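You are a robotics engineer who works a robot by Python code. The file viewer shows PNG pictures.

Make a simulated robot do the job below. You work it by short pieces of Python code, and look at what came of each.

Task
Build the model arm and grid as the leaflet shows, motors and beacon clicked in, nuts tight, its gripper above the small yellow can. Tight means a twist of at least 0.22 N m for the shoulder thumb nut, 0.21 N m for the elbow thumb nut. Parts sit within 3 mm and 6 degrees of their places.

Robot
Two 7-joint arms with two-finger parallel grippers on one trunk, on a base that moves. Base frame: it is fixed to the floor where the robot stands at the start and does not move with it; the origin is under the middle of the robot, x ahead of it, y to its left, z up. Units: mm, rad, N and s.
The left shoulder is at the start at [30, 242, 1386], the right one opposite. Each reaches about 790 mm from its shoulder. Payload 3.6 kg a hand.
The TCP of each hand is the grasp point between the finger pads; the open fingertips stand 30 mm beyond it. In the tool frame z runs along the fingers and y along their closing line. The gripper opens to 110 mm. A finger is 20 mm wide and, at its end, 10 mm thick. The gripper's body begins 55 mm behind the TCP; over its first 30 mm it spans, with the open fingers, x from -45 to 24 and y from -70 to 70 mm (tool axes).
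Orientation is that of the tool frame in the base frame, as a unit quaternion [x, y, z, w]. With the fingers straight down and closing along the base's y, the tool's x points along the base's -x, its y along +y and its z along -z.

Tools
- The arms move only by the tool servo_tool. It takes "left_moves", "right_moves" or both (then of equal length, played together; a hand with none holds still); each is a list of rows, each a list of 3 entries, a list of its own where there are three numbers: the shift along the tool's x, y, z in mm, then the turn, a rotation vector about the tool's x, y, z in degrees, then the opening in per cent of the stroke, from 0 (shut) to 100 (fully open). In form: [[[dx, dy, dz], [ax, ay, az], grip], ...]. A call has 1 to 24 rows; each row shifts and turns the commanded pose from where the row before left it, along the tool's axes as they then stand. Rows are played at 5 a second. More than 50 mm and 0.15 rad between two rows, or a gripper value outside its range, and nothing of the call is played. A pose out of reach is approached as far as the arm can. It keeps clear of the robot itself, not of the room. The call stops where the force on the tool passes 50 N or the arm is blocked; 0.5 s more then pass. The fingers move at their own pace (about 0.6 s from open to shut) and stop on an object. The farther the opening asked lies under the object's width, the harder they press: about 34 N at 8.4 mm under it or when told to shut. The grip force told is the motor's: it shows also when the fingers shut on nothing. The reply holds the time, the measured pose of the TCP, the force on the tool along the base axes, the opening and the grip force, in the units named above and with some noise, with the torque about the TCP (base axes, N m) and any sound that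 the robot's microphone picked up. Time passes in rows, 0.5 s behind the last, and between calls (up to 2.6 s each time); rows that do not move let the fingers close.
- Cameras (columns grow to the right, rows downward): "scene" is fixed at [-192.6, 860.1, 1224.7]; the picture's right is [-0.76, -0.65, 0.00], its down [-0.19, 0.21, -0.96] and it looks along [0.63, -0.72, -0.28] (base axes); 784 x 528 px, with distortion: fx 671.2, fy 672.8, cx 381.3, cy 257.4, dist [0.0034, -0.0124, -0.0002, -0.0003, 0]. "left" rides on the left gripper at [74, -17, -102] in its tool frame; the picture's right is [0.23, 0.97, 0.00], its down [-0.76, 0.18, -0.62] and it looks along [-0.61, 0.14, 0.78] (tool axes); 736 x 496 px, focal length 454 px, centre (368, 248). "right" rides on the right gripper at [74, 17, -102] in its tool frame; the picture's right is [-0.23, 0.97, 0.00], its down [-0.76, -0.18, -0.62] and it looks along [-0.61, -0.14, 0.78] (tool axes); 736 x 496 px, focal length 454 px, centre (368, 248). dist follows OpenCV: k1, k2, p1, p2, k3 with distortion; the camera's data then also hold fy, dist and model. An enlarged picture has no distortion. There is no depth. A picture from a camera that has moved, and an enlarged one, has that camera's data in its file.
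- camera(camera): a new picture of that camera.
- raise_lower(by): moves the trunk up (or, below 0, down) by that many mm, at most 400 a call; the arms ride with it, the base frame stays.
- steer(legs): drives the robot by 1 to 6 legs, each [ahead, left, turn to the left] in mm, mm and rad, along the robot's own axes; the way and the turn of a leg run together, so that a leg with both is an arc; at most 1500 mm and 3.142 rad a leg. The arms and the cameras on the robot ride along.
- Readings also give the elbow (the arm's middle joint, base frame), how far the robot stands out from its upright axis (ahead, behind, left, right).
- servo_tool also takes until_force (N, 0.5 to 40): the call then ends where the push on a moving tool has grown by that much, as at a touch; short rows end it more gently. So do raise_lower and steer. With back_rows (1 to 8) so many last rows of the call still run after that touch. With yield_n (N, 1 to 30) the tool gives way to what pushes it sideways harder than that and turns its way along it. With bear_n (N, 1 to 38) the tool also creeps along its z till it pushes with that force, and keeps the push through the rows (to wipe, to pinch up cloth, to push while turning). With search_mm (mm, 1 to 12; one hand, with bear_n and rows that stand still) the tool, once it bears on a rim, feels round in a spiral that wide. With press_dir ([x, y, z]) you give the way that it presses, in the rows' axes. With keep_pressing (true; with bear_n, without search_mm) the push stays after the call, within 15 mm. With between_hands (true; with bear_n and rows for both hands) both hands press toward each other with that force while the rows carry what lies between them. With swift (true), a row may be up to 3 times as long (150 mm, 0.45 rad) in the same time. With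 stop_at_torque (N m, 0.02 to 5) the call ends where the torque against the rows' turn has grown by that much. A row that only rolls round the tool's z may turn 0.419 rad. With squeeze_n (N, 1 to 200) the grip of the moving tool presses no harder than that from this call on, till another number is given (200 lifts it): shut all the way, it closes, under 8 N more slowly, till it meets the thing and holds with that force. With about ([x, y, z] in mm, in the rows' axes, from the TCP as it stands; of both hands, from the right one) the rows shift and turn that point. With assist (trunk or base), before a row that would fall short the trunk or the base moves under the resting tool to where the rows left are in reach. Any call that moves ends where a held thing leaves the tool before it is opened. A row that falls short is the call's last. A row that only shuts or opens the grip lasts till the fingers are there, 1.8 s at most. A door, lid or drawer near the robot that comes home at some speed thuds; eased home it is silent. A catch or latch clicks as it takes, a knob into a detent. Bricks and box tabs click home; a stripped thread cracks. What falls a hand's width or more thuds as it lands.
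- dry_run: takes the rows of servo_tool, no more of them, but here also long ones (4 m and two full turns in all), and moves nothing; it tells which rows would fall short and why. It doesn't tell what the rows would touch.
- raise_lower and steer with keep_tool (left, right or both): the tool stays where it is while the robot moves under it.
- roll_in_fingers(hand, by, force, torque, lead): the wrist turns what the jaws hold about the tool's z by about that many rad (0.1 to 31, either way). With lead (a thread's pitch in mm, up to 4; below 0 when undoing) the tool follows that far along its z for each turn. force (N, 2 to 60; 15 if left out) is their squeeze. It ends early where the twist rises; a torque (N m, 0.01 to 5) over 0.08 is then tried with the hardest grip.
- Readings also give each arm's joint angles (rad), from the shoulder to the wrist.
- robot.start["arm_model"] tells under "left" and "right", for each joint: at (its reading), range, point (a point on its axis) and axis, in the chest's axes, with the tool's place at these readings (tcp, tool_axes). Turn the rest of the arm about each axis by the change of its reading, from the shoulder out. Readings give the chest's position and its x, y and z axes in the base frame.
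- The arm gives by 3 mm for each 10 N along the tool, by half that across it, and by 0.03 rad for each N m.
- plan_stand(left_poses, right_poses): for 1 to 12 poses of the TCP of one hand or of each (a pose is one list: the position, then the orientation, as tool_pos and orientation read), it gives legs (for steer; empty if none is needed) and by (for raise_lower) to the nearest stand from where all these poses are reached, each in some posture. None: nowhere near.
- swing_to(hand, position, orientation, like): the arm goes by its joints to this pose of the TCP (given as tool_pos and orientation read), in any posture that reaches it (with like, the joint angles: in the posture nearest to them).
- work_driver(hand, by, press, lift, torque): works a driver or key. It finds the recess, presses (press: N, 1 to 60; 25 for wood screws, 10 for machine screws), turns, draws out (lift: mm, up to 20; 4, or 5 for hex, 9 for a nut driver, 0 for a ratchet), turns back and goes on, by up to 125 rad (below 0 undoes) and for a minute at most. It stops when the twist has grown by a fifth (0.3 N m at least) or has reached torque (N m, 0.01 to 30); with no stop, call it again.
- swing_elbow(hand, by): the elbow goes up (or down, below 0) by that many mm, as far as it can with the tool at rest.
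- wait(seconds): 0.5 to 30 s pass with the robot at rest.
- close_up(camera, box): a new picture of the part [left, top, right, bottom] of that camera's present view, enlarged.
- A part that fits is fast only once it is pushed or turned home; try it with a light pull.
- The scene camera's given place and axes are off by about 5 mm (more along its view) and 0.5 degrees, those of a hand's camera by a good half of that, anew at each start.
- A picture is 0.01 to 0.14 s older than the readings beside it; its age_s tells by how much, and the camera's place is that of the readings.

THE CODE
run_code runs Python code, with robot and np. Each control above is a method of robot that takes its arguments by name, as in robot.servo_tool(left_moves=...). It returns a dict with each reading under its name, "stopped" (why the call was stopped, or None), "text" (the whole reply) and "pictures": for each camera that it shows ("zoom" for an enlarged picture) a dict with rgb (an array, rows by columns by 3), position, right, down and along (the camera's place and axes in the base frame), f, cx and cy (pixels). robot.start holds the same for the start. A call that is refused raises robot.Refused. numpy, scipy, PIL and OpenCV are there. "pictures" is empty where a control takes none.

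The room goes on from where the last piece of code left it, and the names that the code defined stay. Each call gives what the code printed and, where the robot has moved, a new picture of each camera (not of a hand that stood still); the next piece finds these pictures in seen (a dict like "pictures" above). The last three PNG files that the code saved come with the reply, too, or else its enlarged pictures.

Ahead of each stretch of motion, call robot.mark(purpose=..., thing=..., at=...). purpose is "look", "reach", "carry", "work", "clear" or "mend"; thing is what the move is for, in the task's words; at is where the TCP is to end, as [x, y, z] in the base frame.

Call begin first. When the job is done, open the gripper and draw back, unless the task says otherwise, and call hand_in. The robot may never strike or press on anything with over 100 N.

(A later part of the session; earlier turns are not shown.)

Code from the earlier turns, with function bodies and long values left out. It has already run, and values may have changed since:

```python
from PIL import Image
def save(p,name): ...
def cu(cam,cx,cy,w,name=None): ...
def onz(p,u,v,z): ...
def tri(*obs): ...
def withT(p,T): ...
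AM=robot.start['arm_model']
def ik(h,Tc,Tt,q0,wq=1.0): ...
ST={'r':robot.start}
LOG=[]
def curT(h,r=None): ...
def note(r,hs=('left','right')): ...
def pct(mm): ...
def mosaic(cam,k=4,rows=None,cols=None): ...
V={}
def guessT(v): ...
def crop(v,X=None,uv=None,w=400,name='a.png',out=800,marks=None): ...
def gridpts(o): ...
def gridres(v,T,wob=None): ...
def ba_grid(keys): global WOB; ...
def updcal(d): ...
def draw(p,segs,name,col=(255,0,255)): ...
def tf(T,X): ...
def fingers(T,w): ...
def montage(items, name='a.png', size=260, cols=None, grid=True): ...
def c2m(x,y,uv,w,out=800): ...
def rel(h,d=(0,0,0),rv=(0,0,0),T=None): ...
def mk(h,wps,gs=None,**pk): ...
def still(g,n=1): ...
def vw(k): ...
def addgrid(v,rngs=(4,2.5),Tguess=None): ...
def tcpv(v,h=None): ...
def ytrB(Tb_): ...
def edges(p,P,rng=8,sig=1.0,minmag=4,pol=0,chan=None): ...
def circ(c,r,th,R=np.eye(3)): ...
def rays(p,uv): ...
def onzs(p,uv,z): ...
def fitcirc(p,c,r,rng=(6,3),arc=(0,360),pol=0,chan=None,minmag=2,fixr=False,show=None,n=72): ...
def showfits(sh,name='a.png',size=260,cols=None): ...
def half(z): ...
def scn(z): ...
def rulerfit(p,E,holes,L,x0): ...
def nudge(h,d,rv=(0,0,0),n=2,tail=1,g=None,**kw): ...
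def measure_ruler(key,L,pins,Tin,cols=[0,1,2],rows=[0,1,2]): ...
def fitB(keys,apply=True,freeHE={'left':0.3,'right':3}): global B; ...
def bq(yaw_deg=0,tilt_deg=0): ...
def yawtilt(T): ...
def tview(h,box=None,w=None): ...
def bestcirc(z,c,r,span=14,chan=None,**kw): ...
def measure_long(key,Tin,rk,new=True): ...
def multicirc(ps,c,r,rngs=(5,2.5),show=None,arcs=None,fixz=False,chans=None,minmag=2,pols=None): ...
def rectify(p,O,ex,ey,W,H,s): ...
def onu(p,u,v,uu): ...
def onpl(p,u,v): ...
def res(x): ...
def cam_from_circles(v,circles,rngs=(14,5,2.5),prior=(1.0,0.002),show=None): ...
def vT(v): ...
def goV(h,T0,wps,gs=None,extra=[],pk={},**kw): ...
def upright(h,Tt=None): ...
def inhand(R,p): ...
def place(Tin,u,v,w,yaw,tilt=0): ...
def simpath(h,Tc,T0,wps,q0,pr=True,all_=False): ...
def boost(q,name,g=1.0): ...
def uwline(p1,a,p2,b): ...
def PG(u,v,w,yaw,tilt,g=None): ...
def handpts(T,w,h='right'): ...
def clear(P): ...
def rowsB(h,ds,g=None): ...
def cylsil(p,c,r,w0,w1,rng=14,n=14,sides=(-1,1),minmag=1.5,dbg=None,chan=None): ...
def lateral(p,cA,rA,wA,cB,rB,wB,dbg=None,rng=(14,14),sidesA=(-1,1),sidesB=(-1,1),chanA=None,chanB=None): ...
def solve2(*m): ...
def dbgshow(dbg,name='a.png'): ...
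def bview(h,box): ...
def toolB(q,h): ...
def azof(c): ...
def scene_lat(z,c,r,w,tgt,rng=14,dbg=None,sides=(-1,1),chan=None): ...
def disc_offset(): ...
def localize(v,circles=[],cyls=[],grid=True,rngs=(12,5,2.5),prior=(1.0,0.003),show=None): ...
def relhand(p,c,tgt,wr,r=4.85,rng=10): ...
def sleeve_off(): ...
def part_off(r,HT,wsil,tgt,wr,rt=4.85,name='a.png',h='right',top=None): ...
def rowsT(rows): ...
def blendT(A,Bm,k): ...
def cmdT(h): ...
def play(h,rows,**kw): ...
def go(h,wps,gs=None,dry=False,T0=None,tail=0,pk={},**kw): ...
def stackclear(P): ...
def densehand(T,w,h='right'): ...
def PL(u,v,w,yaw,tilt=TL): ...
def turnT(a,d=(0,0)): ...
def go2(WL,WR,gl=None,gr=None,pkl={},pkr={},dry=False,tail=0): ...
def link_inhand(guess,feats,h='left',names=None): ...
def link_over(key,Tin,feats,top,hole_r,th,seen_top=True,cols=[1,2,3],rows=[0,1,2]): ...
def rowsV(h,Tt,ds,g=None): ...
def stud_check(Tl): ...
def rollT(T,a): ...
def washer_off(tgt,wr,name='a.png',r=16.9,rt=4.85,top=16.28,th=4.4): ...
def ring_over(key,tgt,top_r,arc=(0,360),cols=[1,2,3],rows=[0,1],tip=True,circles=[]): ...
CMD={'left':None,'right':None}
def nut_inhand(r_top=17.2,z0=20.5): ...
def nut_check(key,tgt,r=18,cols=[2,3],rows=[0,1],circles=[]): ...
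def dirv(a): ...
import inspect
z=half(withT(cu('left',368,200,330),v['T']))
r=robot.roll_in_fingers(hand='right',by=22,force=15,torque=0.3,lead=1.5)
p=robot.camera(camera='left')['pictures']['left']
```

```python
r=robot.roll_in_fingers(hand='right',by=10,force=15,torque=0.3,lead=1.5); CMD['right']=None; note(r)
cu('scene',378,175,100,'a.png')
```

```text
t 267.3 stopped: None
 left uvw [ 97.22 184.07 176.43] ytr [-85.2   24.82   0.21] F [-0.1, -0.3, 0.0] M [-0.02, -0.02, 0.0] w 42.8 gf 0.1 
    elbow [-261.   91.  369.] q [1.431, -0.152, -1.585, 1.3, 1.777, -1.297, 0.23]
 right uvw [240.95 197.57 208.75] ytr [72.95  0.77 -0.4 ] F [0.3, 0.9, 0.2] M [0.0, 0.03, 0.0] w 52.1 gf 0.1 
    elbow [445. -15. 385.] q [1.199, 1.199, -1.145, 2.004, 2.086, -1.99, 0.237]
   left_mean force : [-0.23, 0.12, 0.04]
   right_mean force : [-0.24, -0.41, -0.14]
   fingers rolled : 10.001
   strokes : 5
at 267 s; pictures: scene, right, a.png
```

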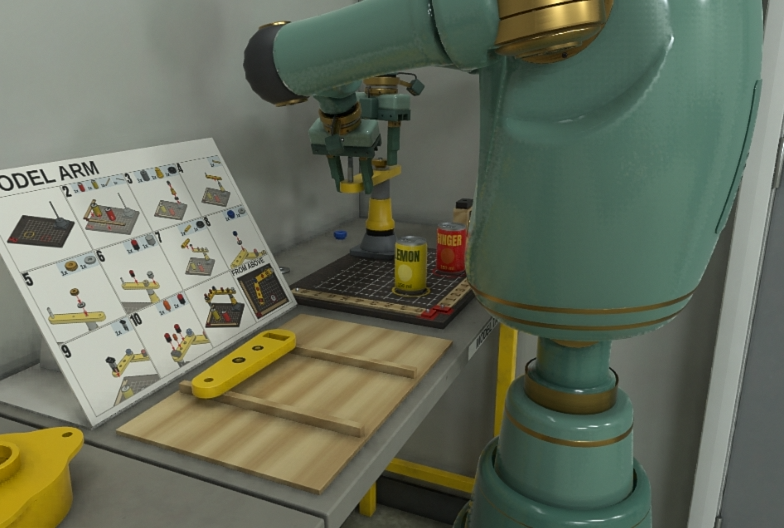

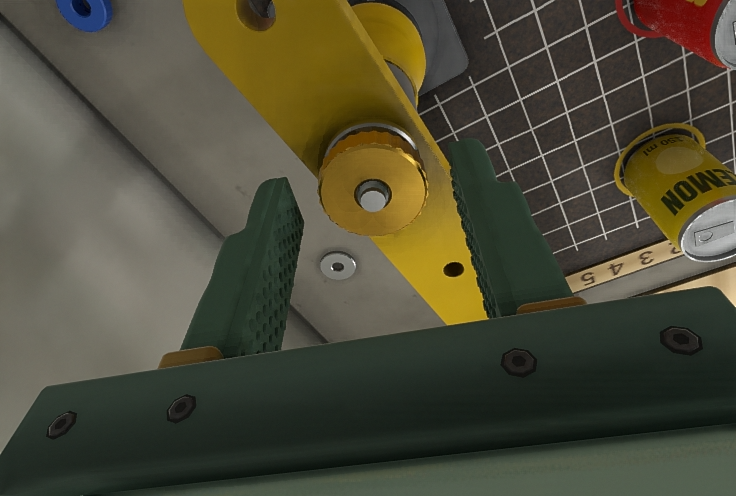

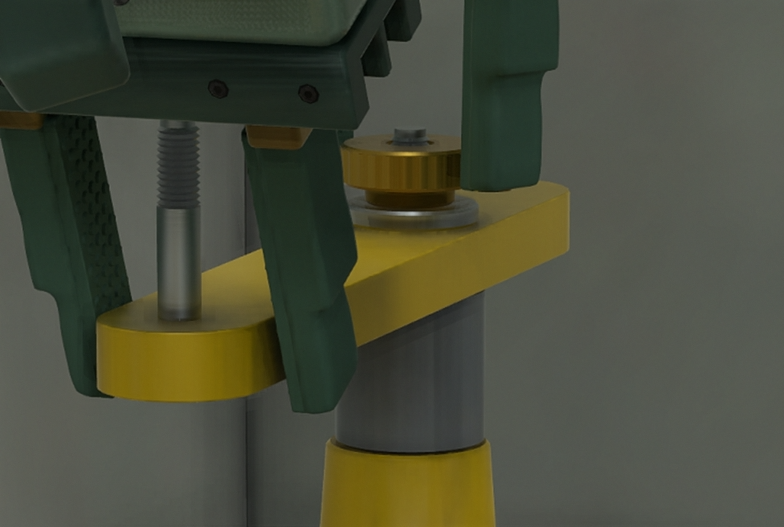

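```python
V['N2']=mosaic('right',rows=[0,1,2],cols=[1,2,3]); Tt=localize(V['N2'])
robot.mark(purpose='work',thing='shoulder thumb nut',at=(curT('right')[:3,3]).tolist())
r=play('right',still(pct(24),1))
M0=r['right_wrist_torque']
r=play('right',[[[0,0,0],[0,0,1.5],pct(24)]]*24,stop_at_torque=0.28); print(r['text'][-300:])
```

```text
grid pts 221 fix [ 0.7  -0.01 -1.42 -0.02  0.1   0.08] med 0.03 tcp [241.44 197.3  209.67] [72.97  0.9  -0.36]
t 267.9 stopped: None
 right uvw [240.57 196.95 208.95] ytr [73.11  0.93 -0.4 ] F [-1.4, 0.4, 0.7] M [0.0, 0.01, 0.02] w 33.7 gf 32.4 
    elbow [445. -15. 385.] q [1.197, 1.201, -1.145, 2.004, 2.087, -1.988, 0.236]
   left_mean force : [-0.64, -0.01, 0.12]
   right_mean force : [-0.58, 0.13, -0.01]
   right joints allow a turn about the tool's z of : [2.793, -3.665]
    vs commanded [-0.19  0.7  -0.2  -0.   -0.16 -0.16]
t 268.7 stopped: stopped in row 2 (right hand): the torque grew by the amount asked; the commanded pose is now the measured one
 right uvw [240.57 196.95 208.95] ytr [72.95  1.33 -0.15] F [-1.7, 1.0, 0.6] M [-0.02, 0.0, -0.06] w 33.5 gf 31.9 
    elbow [441. -18. 384.] q [1.194, 1.204, -1.141, 2.004, 2.086, -1.977, 0.229]
   right joints allow a turn about the tool's z of : [2.793, -3.665]
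   stopped in row 2 (right hand) : the torque grew by the amount asked; the commanded pose is now the measured one
156.6, 50.0, 0.37]
stands out: [466.0, 324.0, 302.0, 595.0]
chest position: [181.2, 54.3, 1285.1]
chest axes: [[0.9309, 0.3577, -0.0738], [-0.3586, 0.9335, 0.0002], [0.069, 0.0263, 0.9973]]
stopped in row 2 (right hand): the torque grew by the amount asked; the commanded pose is now the measured one
at 269 s; pictures: scene, right, 730_zoom.png, 731_zoom.png, 732_zoom.png
```

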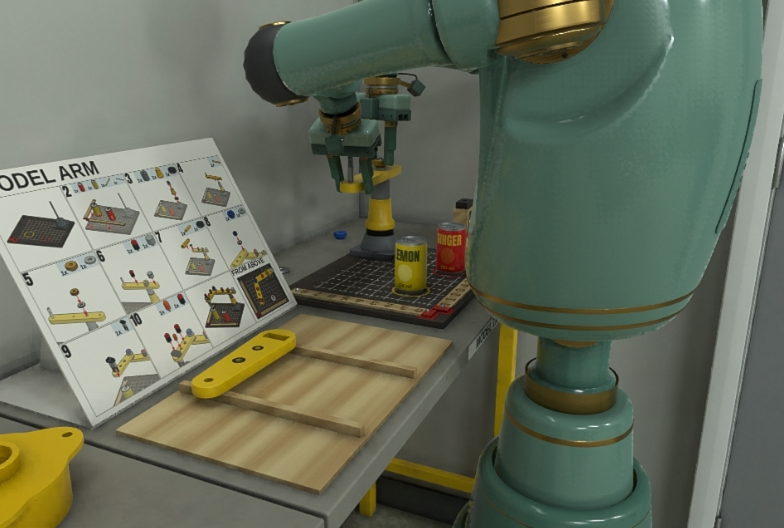

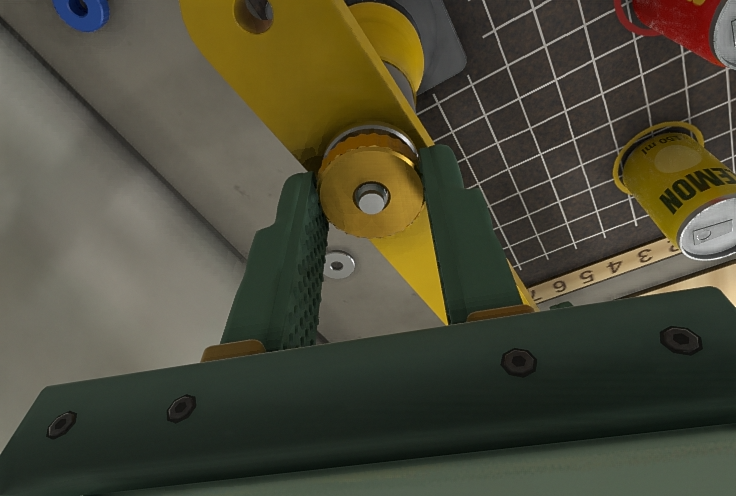

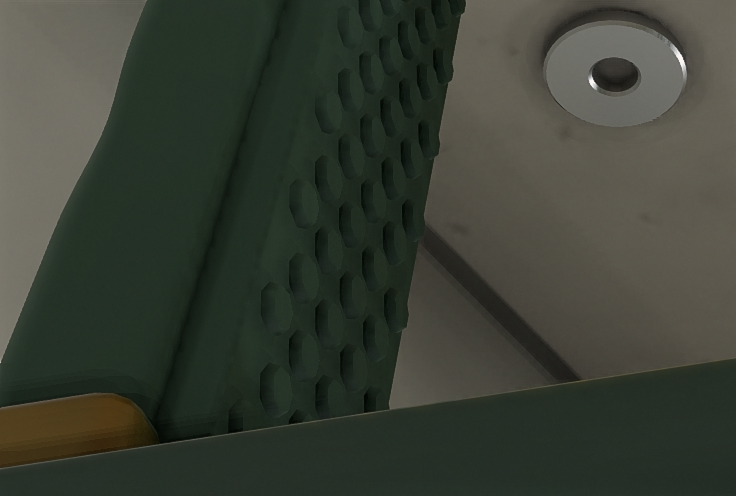

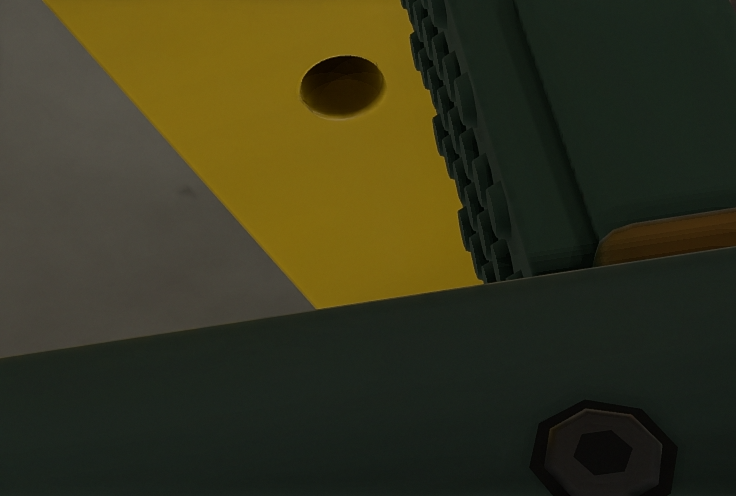

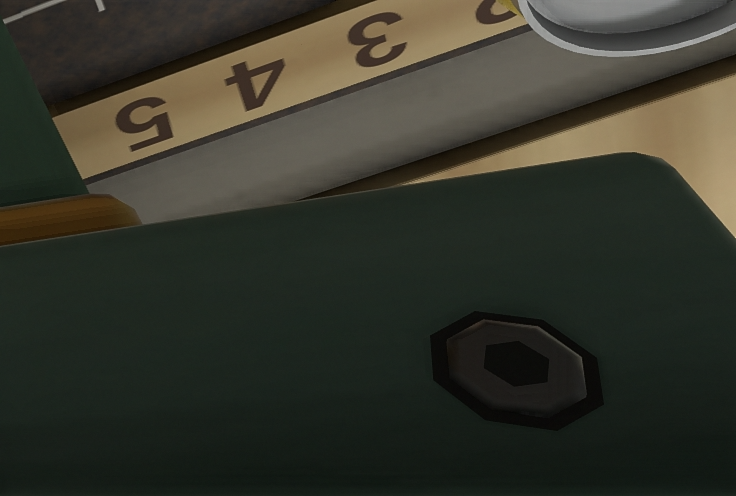

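```python
for i in range(4):
    r=robot.servo_tool(right_moves=[[[0,0,0],[0,0,0.35],pct(24)]]+still(pct(24),1)); ST['r']=r
    print(i,r['stopped'],'M',r['right_wrist_torque'],'F',r['right_force'],'yaw',yawtilt(curT('right')),'q7',r['right_joint angles'][6],[ (k,r[k]) for k in r if 'sound' in k or 'heard' in k])
    if abs(r['right_wrist_torque'][2])>0.3: break
CMD['right']=None
```

```text
0 None M [0.01, -0.01, 0.21] F [0.8, 3.1, -0.2] yaw [72.95  1.33 -0.15] q7 0.23 []
1 None M [-0.02, -0.14, 0.21] F [2.7, 1.9, 0.6] yaw [72.79  1.42 -0.23] q7 0.232 []
2 None M [0.07, 0.09, 0.35] F [3.1, -0.7, 0.4] yaw [72.46  1.33 -0.15] q7 0.237 []
at 270 s; pictures: scene
```

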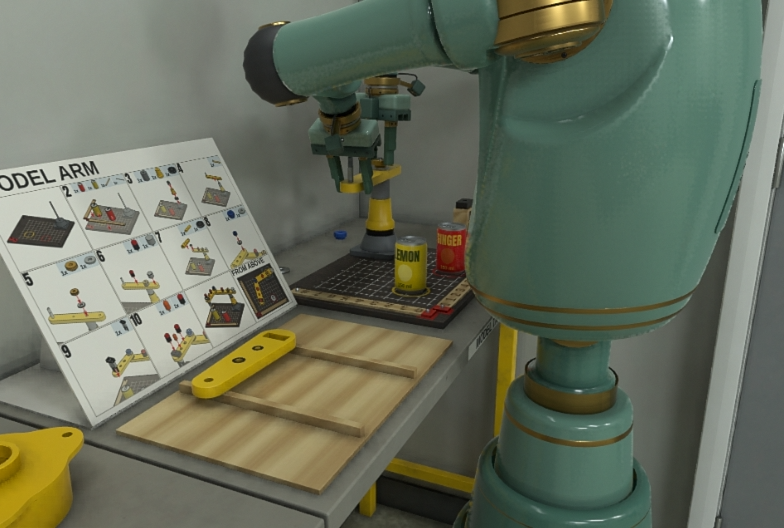

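```python
r=robot.wait(seconds=1); note(r)
V['F2']=mosaic('left',rows=[0,1,2],cols=[0,1,2]); Tt=localize(V['F2']); v=V['F2']
z=half(withT(cu('left',368,220,330),v['T'])); dbg=[]
c=np.array([93,185,170.])
for w in ((172,180),(180,190)):
    a,ha=cylsil(z,c,4.85,*w,rng=30,dbg=dbg); o=z['position']; L_=np.linalg.norm(c[:2]-o[:2]); print('stud at',o[:2]+L_*np.array([np.cos(a),np.sin(a)]),'dist',4.85/np.sin(ha),L_)
zs=scn(cu('scene',370,175,100))
m=scene_lat(zs,np.array([93,184.6,180]),4.85,(172,190),np.array([93,184.6,180]))
Tl=np.eye(4); 
draw(zs,[circ((93,184.6,170),4.85,np.linspace(0,6.3,30)),circ((93,184.6,170),20,np.linspace(0,6.3,60)),circ((93,184.6,152),20,np.linspace(0,6.3,60)),circ((302.1,201.6,170),20,np.linspace(0,6.3,60)),circ((302.1,201.6,152),20,np.linspace(0,6.3,60))],'a.png')
draw(z,[circ((93,184.6,170),4.85,np.linspace(0,6.3,30)),circ((93,184.6,170),20,np.linspace(0,6.3,60)),circ((180.5,191.7,170),4.4,np.linspace(0,6.3,60))],'b.png')
```

```text
t 271.2 stopped: None
 left uvw [ 96.49 183.34 177.63] ytr [-85.06  24.8    0.02] F [-0.2, -0.2, -0.4] M [0.01, -0.02, -0.01] w 42.6 gf 0.0 
    elbow [-258.   89.  366.] q [1.431, -0.152, -1.585, 1.3, 1.777, -1.297, 0.23]
 right uvw [240.57 196.95 208.95] ytr [72.22  1.26 -0.23] F [3.0, 0.1, -0.8] M [0.07, 0.23, 0.26] w 33.5 gf 32.1 
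    elbow [444. -17. 382.] q [1.194, 1.204, -1.143, 2.007, 2.086, -1.977, 0.243]
   left_mean force : [-0.3, 0.24, -0.05]
   right_mean force : [2.65, 0.25, -0.19]
grid pts 113 fix [-0.2   0.31  0.22 -0.06  0.01 -0.13] med 0.02 tcp [ 97.34 184.2  177.21] [-85.18  24.83   0.12]
stud at [ 92.9  185.43] dist 103.5964238327717 105.7853524365307
stud at [ 92.9  185.42] dist 104.14283236897528 105.7853524365307
   scene radius 4.9 offset 0.98
at 271 s; pictures: scene, a.png, b.png
```

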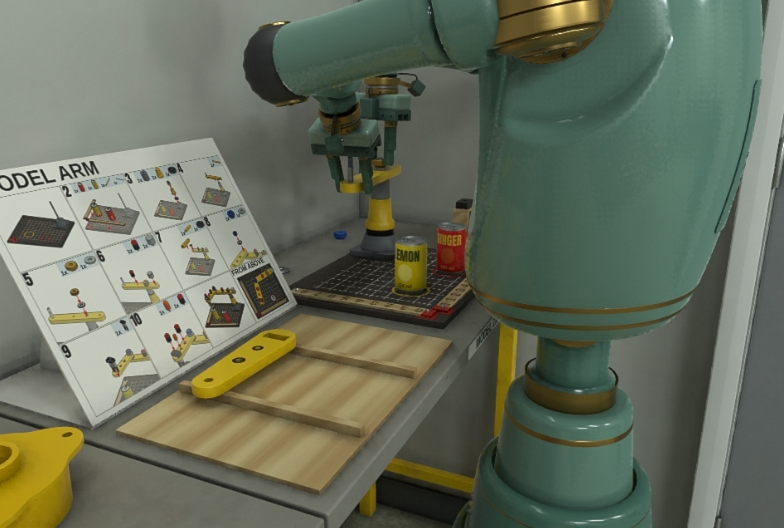

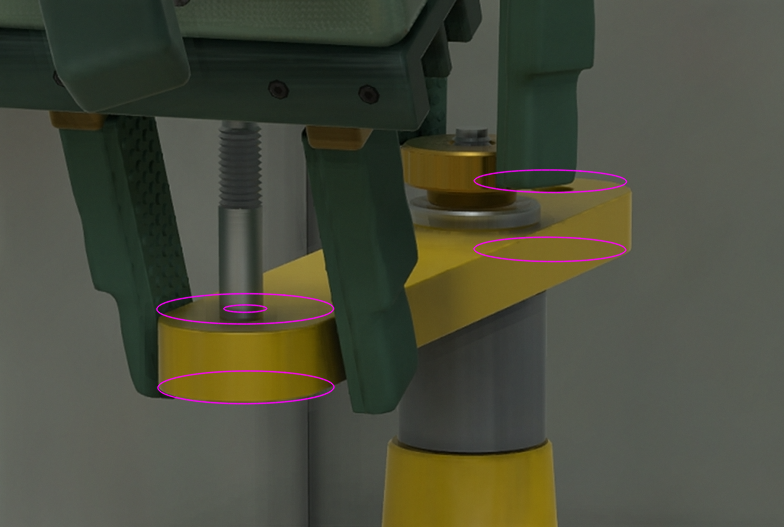

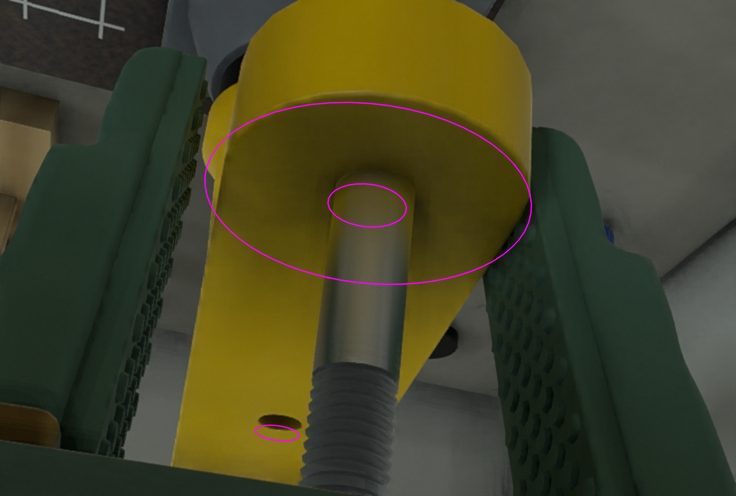

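```python
for i in range(12):
    r=robot.servo_tool(right_moves=[[[0,0,0],[0,0,0.3],pct(24)]]*2); ST['r']=r
    print(i,r['clock'],r['stopped'],'M',r['right_wrist_torque'],'F',r['right_force'],'yaw',yawtilt(curT('right')),'q7',r['right_joint angles'][6],[ (k,r[k]) for k in r if 'sound' in k or 'heard' in k])
    if abs(r['right_wrist_torque'][2])>0.36: break
CMD['right']=None
```

```text
0 271.7 None M [0.01, 0.14, 0.45] F [1.6, -2.3, -0.2] yaw [71.9   1.34 -0.3 ] q7 0.248 []
at 272 s; pictures: scene
```

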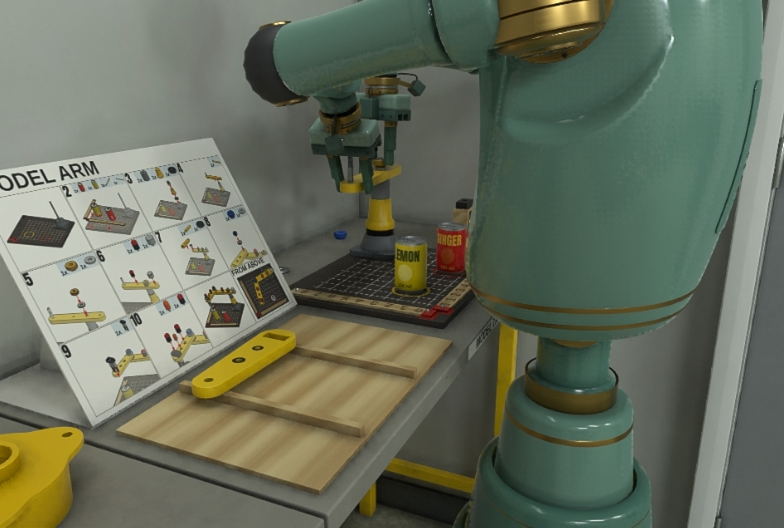

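```python
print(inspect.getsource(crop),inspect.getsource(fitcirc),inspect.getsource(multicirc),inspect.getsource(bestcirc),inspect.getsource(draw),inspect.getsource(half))
print({k:(v.get('cam'), None if 'T' not in v else v['T'][:3,3].round().tolist()) for k,v in V.items()})
Image.fromarray(V['N1']['rgb'][600:1400,0:1200]).save('a.png'); Image.fromarray(V['F2']['rgb'][400:1250,0:1200]).save('b.png')
```

```text
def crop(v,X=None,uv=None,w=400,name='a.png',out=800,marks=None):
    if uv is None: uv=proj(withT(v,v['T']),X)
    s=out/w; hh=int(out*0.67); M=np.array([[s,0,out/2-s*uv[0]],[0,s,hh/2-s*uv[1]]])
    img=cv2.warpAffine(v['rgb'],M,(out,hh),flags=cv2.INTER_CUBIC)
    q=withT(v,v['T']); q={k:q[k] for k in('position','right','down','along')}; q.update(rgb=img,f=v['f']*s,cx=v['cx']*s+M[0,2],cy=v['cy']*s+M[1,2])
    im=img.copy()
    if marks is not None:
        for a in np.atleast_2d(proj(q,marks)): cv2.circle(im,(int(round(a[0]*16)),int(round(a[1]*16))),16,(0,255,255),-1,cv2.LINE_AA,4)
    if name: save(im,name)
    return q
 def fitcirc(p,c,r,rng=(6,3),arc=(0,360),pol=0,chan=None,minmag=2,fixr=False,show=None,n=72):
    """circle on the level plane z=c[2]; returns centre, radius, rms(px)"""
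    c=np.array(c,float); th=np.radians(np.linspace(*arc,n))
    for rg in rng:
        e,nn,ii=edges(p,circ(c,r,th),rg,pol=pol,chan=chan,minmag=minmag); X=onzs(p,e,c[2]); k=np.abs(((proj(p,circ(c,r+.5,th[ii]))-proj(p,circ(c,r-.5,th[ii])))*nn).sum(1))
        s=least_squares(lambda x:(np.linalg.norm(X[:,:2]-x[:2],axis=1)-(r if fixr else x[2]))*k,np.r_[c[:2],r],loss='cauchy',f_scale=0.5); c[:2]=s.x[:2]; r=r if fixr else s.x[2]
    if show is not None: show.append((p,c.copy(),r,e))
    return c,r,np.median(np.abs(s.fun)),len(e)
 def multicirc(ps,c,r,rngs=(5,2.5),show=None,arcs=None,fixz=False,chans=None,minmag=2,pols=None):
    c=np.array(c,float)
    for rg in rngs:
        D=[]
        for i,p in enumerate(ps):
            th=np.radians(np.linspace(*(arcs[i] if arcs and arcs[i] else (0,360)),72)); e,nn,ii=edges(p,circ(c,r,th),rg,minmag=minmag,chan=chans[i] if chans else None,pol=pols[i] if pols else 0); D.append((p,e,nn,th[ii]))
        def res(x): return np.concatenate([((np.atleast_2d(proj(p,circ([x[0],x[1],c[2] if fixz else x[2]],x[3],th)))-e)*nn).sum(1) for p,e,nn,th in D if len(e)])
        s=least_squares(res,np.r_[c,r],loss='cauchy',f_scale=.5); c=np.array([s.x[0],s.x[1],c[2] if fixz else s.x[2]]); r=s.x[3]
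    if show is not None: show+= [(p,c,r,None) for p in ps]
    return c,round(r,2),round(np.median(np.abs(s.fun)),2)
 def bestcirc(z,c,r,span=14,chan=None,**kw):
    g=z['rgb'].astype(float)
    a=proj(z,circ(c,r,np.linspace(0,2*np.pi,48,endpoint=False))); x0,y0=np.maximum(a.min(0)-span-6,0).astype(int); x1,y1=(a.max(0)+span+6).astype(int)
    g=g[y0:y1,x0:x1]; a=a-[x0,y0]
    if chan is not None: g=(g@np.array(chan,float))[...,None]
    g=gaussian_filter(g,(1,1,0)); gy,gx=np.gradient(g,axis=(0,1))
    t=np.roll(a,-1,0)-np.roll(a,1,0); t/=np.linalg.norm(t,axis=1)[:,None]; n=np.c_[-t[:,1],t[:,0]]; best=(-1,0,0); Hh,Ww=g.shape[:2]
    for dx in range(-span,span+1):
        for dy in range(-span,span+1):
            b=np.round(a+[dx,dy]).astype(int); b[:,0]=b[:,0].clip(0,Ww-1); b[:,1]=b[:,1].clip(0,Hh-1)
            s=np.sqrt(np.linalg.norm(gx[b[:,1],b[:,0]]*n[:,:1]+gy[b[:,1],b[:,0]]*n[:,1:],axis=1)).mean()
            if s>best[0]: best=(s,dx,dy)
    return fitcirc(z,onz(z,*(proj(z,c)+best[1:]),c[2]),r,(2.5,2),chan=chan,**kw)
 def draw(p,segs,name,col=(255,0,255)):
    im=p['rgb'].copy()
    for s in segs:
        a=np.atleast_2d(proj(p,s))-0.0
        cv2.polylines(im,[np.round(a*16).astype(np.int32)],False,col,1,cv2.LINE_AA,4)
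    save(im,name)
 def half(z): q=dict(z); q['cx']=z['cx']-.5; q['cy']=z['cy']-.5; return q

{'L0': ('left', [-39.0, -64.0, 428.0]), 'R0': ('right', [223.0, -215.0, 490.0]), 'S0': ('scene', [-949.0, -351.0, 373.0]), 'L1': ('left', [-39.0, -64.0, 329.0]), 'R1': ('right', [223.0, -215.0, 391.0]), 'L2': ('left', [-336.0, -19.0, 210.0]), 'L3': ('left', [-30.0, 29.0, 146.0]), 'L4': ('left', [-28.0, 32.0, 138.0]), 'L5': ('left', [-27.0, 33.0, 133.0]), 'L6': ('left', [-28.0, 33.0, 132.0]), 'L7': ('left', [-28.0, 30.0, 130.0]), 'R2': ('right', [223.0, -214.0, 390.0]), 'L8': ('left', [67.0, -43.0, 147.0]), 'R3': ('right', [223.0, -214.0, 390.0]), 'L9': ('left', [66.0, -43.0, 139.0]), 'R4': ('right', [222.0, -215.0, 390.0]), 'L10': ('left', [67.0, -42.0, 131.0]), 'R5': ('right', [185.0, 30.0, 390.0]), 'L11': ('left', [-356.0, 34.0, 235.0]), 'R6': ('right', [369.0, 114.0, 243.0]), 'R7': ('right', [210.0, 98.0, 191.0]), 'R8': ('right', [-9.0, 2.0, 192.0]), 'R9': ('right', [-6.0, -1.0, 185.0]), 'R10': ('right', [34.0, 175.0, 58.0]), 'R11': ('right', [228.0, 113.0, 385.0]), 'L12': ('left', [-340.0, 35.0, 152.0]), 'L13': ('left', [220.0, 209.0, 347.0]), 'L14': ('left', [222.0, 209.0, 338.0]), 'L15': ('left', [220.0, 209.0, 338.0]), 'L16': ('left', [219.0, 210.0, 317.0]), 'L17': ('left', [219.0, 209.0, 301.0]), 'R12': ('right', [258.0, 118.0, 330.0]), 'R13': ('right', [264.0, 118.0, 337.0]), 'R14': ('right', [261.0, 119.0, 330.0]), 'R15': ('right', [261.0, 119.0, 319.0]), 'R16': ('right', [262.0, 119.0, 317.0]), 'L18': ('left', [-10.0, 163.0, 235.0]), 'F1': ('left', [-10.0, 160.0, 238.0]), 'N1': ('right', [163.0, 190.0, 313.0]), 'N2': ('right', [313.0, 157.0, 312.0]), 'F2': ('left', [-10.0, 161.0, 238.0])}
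at 272 s; pictures: a.png, b.png
```

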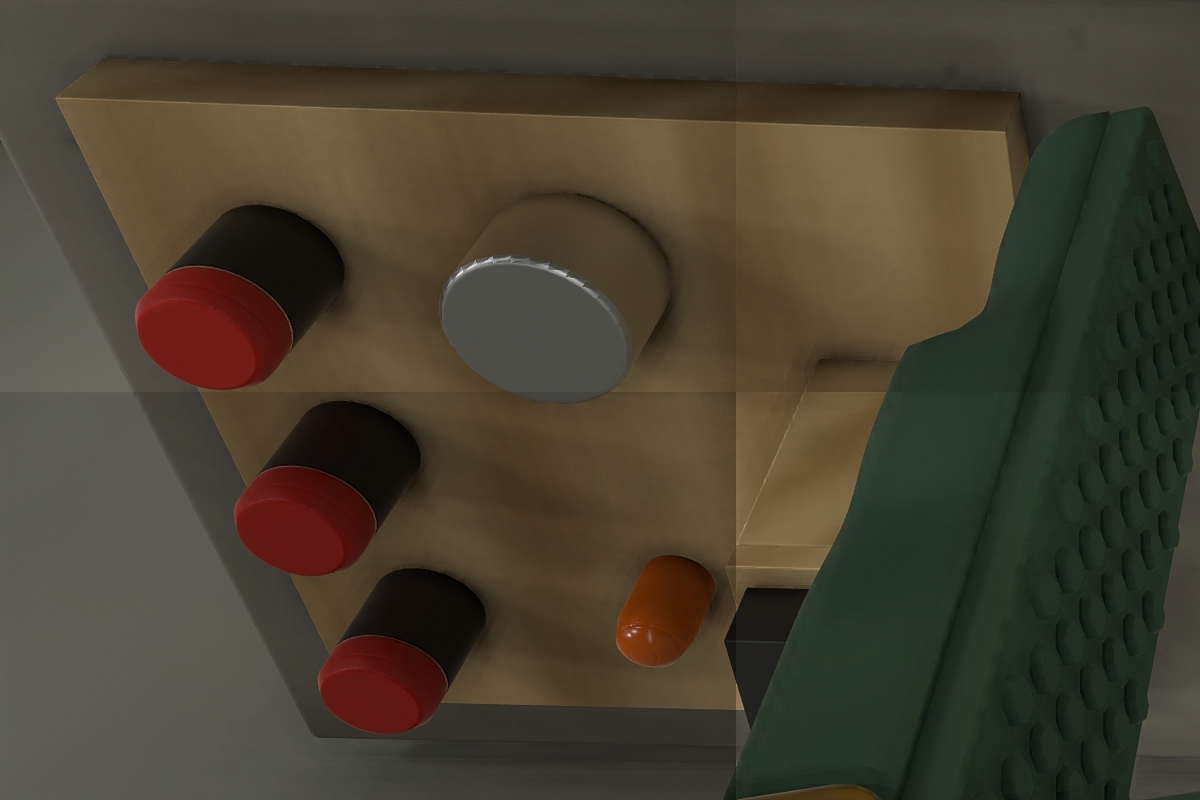

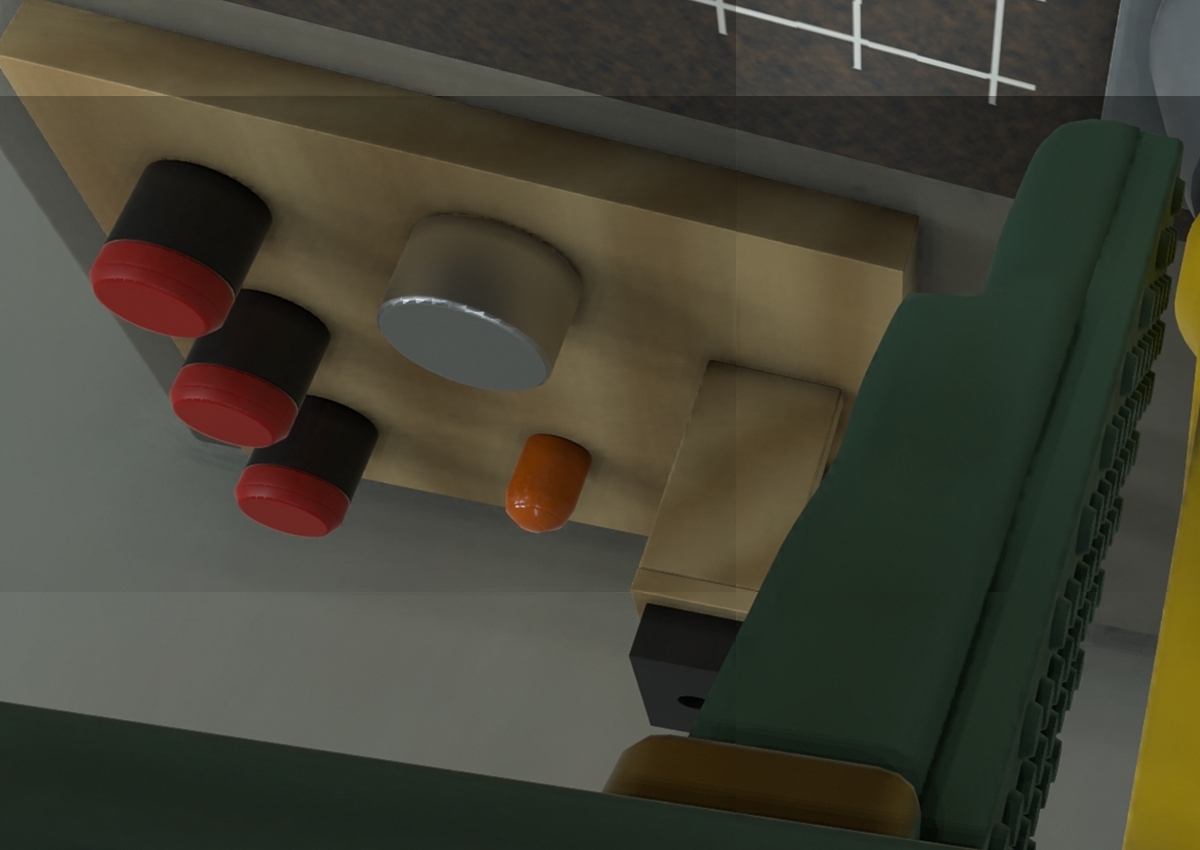

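```python
pN=vw('N1'); pF=vw('F2'); pR=vw('R1'); p5=vw('R5')
init={'m1':((205,340+600),(157,303+400)),'m2':((295,532+600),(228,418+400)),'m3':((375,693+600),(287,514+400)),'cw':((535,332+600),(465,345+400))}
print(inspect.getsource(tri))
for k,(a,b) in init.items():
    print(k,tri([(pN,*a),(pF,*b)]))
crop(V['R1'],X=np.array([430,20,30.]),w=900,name='a.png',out=1200); crop(V['R5'],X=np.array([430,20,30.]),w=900,name='b.png',out=1200); crop(V['R0'],X=np.array([430,20,30.]),w=800,name='c.png',out=1200);
```

```text
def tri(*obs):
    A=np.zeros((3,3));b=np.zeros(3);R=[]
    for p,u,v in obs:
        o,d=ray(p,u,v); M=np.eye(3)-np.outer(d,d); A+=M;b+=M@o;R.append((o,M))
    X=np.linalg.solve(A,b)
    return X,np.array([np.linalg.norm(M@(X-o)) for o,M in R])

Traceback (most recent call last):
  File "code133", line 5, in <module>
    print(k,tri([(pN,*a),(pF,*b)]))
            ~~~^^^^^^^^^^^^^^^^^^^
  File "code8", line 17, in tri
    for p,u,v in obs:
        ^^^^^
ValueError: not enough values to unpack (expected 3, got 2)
at 272 s; pictures: none, as the robot has not moved
```

```python
for k,(a,b) in init.items():
    print(k,tri((pN,*a),(pF,*b)))
crop(V['R1'],X=np.array([430,20,30.]),w=900,name='a.png',out=1200); crop(V['R5'],X=np.array([430,20,30.]),w=900,name='b.png',out=1200); crop(V['R6'],X=np.array([430,20,30.]),w=1600,name='c.png',out=1200);
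```

```text
m1 (array([381.86, -37.65,  33.37]), array([0.06, 0.06]))
m2 (array([431.24, -37.69,  33.75]), array([0.14, 0.14]))
m3 (array([478.93, -36.4 ,  35.07]), array([0.13, 0.13]))
cw (array([382.18,  21.67,  27.11]), array([0.16, 0.16]))
at 272 s; pictures: a.png, b.png, c.png
```

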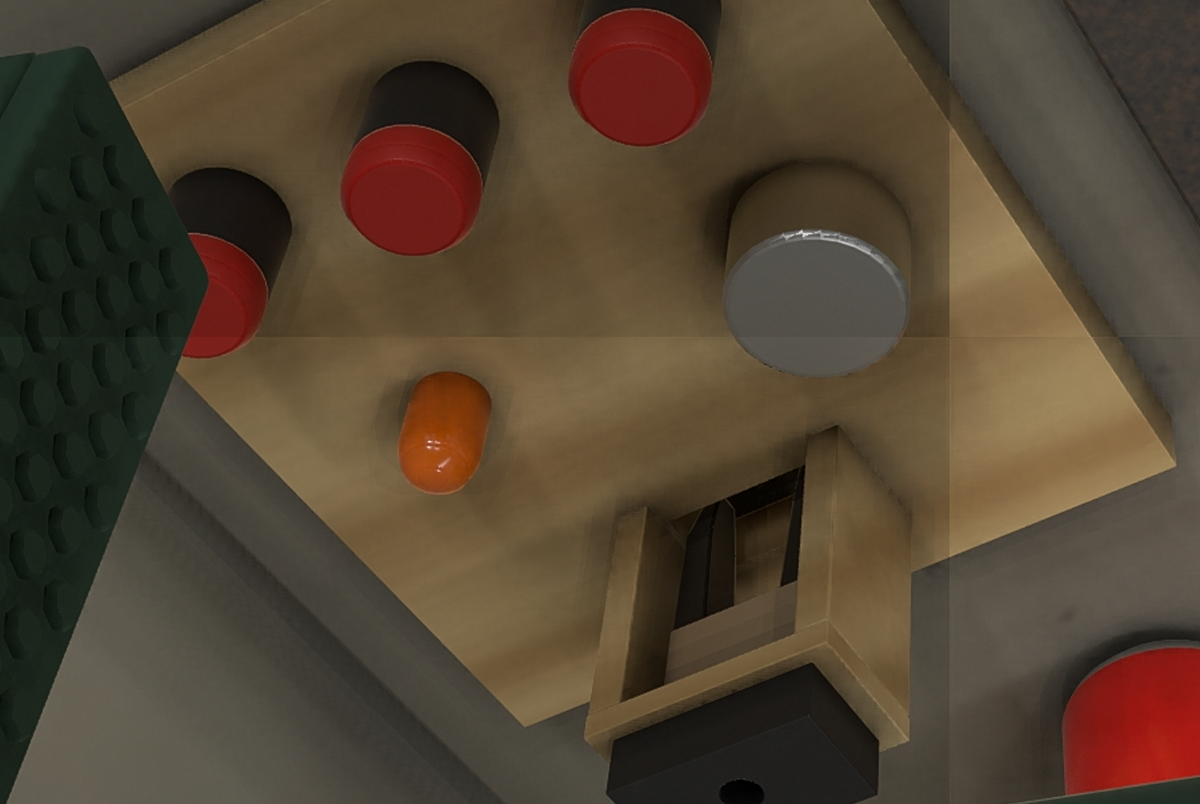

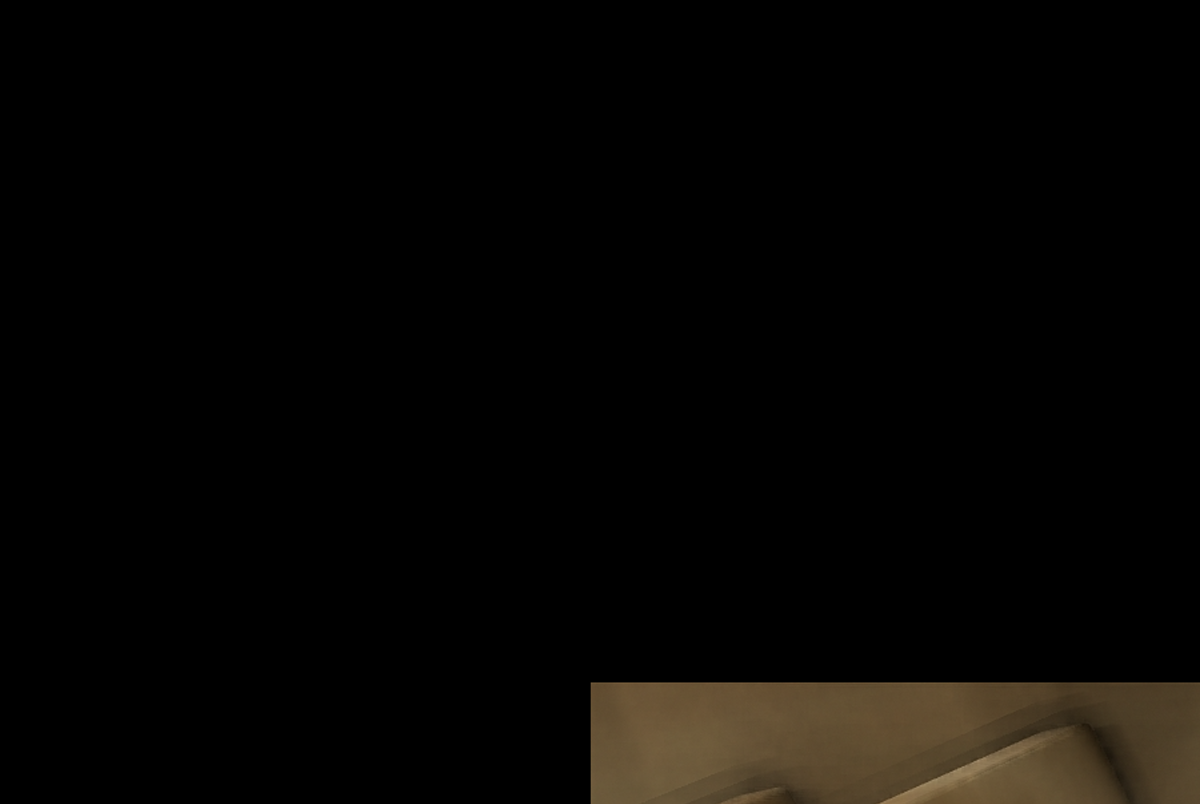

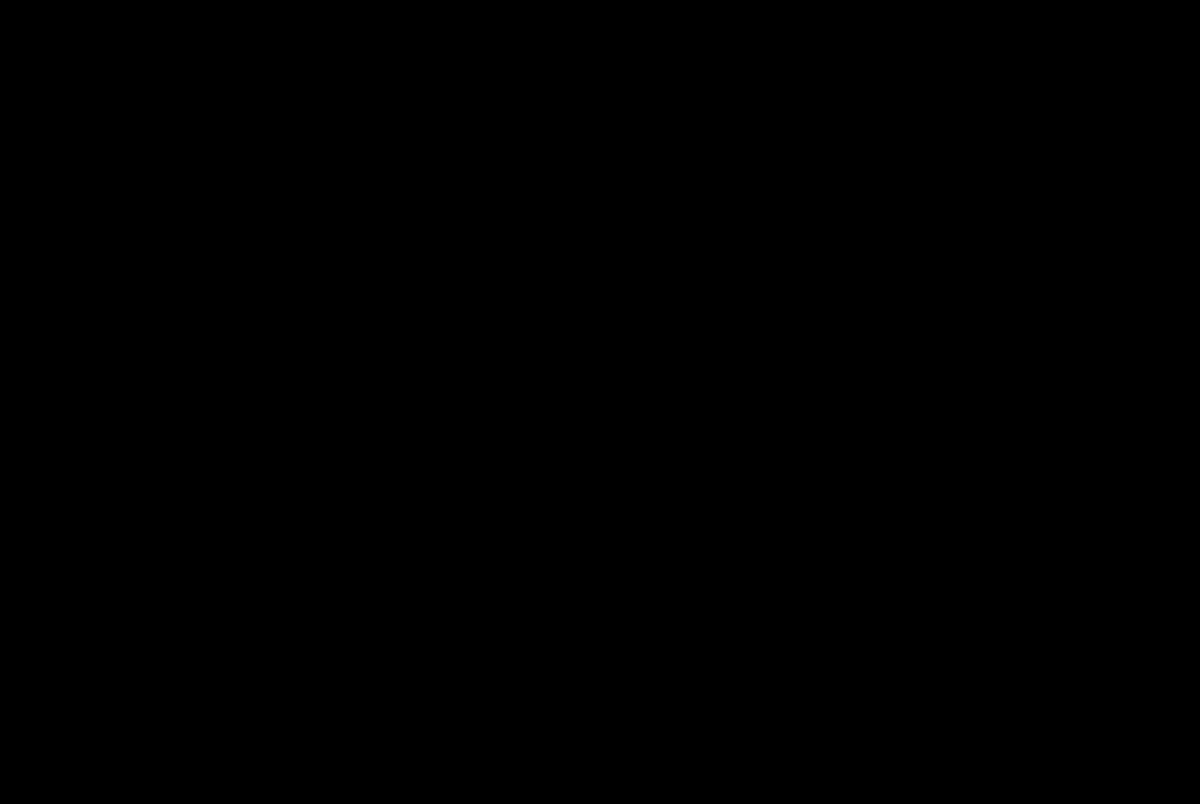

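```python
ps=[pN,pF,pR,vw('R0')]; sh=[]
def bodyfit(ps,c,r,w0,w1):
    A=[];b=[];rr=[]
    for p in ps:
        a,ha=cylsil(p,c,r,w0,w1,rng=8); o=np.array(p['position'][:2]); n_=np.array([-np.sin(a),np.cos(a)]); A.append(n_); b.append(n_@o); rr.append(np.sin(ha)*np.linalg.norm(np.array(c[:2])-o))
    x,res_,_,_=np.linalg.lstsq(np.array(A),np.array(b),rcond=None); return x,np.round(rr,2),(np.array(A)@x-b).round(2)
print('m1',bodyfit(ps,(381.7,-38.2),12,8,20)); print('m2',bodyfit(ps,(431,-38.2),12,14,24)); print('m3',bodyfit(ps[:2],(480,-38),12,16,24))
print('cw',bodyfit(ps,(382,21.7),18,8,22)); print('be',bodyfit(ps,(468.5,19.9),7,8,18))
print('cw top',multicirc(ps[:3],(382,21.7,27.2),17,show=sh))
print('m1 top',multicirc(ps[:3],(381.7,-38,34.5),9.7,show=sh,minmag=0.5))
def ov(key,X,w,segs,name): q=crop(V[key],X=np.array(X),w=w,name=None,out=1000); draw(q,segs,name,col=(0,255,255))
th=np.linspace(0,6.3,60)
segs=[circ((381.7,-38.2,w_),r_,th) for w_,r_ in((3,12),(27,12),(35,10))]+[circ((382,21.7,w_),18,th) for w_ in(3,26)]+[circ((468.5,19.9,w_),7,th) for w_ in(3,21)]
ov('N1',(420,-10,15),800,segs,'a.png'); ov('F2',(420,-10,15),700,segs,'b.png')
```

```text
m1 (array([382.06, -38.17]), array([12.37, 12.36, 12.08, 11.48]), array([-0.  ,  0.  , -0.13,  0.13]))
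m2 (array([432.06, -38.15]), array([12.35, 12.35, 12.1 , 11.6 ]), array([ 0.  , -0.  , -0.13,  0.13]))
m3 (array([482.16, -38.19]), array([12.32, 12.28]), array([ 0., -0.]))
cw (array([382.14,  21.73]), array([17.99, 17.97, 17.94, 17.95]), array([-0.03,  0.03, -0.  , -0.01]))
Traceback (most recent call last):
  File "code135", line 8, in <module>
    print('cw',bodyfit(ps,(382,21.7),18,8,22)); print('be',bodyfit(ps,(468.5,19.9),7,8,18))
                                                           ~~~~~~~^^^^^^^^^^^^^^^^^^^^^^^^
  File "code135", line 6, in bodyfit
    x,res_,_,_=np.linalg.lstsq(np.array(A),np.array(b),rcond=None); return x,np.round(rr,2),(np.array(A)@x-b).round(2)
               ~~~~~~~~~~~~~~~^^^^^^^^^^^^^^^^^^^^^^^^^^^^^^^^^^^^
numpy.linalg.LinAlgError: SVD did not converge in Linear Least Squares
at 272 s; pictures: none, as the robot has not moved
```

```python
print(tri((pN,652,636+600),(pF,538,503+400)))
def ov(key,X,w,segs,name): q=crop(V[key],X=np.array(X),w=w,name=None,out=1000); draw(q,segs,name,col=(0,255,255))
th=np.linspace(0,6.3,60)
try: print('be',bodyfit(ps[:3],(467,21.7),8,8,18))
except Exception as e: print(e)
print('cw top',multicirc(ps[:3],(382,21.7,27.2),17,show=sh))
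segs=[circ((382.1,-38.2,w_),r_,th) for w_,r_ in((3,12.3),(25,12.3),(34,10))]+[circ((382.1,21.7,w_),18,th) for w_ in(3,26)]+[circ((467.1,21.7,w_),8,th) for w_ in(3,21)]
ov('N1',(420,-10,15),800,segs,'a.png'); ov('F2',(420,-10,15),700,segs,'b.png')
```

```text
(array([474.17,  20.74,  19.98]), array([0.21, 0.21]))
be (array([468.02,  22.32]), array([8.55, 8.23, 8.84]), array([ 0.61, -0.67,  0.16]))
cw top (array([382.09,  21.58,  27.82]), np.float64(17.23), np.float64(0.49))
at 272 s; pictures: a.png, b.png
```

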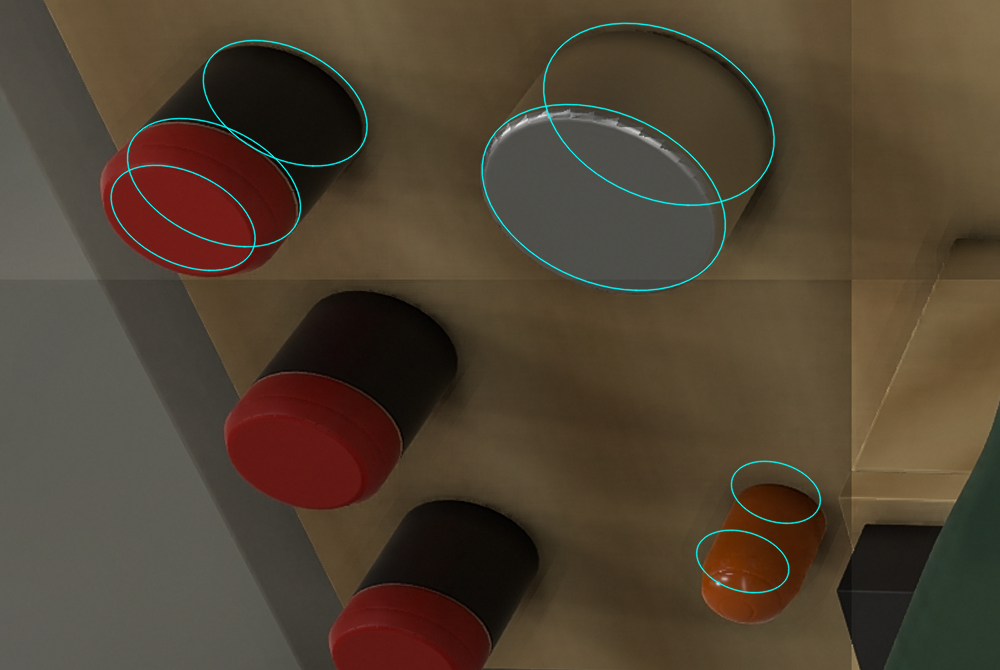

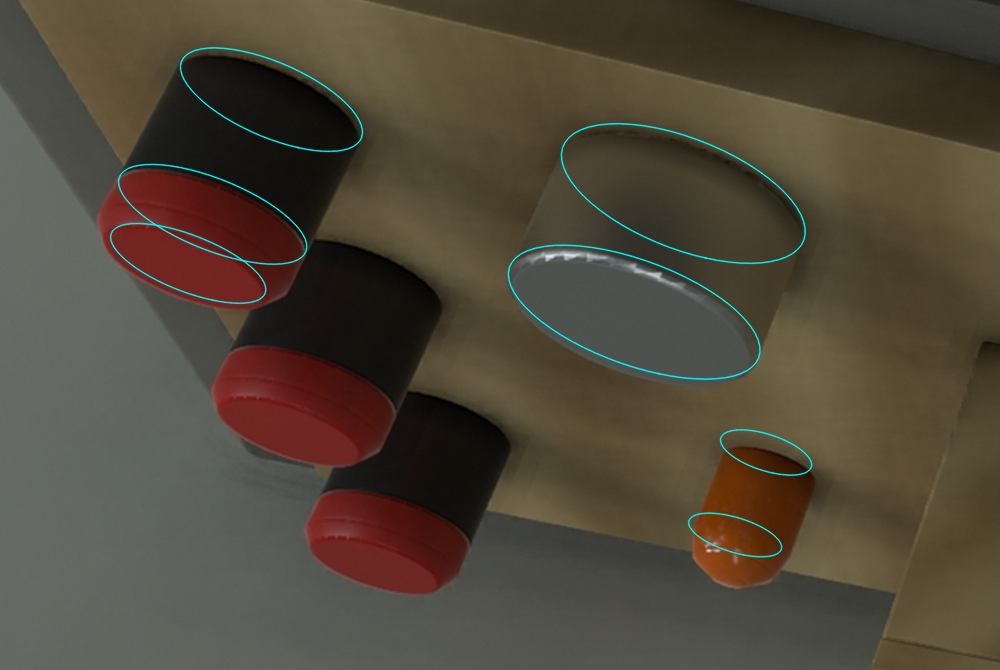

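```python
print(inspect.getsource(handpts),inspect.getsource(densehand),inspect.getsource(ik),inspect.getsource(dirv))
print('be',bodyfit(ps[:3],(472.1,21.7),8.3,8,18))
print([ (j['range']) for j in AM['left']['joints']] if 'joints' in AM['left'] else AM['left'])
print([(l['clock'],l.get('left_mean force'),l['left_wrist_torque']) for l in LOG if 105<l.get('clock',0)<122])
```

```text
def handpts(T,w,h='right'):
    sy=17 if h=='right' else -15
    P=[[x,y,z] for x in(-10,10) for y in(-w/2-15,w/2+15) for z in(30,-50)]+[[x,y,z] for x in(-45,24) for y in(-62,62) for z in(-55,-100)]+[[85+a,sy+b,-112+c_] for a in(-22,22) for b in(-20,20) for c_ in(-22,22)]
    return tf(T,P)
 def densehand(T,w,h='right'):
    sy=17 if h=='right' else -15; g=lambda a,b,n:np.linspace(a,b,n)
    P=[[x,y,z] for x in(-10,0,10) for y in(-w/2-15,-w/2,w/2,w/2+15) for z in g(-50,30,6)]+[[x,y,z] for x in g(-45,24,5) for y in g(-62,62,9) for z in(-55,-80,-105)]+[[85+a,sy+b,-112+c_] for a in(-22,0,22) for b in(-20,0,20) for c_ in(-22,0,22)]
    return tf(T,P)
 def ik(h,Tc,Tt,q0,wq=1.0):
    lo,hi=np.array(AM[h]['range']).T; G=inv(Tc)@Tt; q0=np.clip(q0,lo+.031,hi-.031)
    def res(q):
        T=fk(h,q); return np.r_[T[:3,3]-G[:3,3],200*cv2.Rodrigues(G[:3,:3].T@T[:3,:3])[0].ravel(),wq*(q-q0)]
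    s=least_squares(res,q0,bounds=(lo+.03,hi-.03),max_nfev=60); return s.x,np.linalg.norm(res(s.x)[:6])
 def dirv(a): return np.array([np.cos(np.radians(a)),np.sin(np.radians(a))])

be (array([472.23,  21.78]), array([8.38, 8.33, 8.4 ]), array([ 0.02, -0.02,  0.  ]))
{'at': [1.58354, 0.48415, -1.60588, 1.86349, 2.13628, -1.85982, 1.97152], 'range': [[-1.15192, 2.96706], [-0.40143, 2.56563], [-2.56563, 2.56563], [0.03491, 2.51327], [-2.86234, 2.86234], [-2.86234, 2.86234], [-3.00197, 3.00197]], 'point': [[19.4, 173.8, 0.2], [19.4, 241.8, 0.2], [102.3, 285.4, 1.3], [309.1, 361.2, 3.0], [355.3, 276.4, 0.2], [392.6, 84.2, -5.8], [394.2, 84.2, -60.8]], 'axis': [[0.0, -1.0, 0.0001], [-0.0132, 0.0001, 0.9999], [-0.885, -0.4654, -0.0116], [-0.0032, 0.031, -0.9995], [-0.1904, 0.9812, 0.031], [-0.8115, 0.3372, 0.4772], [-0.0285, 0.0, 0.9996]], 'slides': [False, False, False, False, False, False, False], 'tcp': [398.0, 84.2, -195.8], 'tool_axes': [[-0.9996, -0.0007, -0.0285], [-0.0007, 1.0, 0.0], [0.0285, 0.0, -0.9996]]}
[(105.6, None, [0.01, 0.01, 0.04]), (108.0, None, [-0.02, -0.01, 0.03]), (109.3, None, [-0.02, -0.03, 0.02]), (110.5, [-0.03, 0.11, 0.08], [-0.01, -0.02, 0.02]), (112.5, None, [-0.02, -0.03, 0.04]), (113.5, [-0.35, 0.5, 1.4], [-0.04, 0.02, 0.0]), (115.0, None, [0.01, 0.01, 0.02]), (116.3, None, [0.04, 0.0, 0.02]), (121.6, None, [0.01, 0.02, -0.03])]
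at 272 s; pictures: none, as the robot has not moved
```

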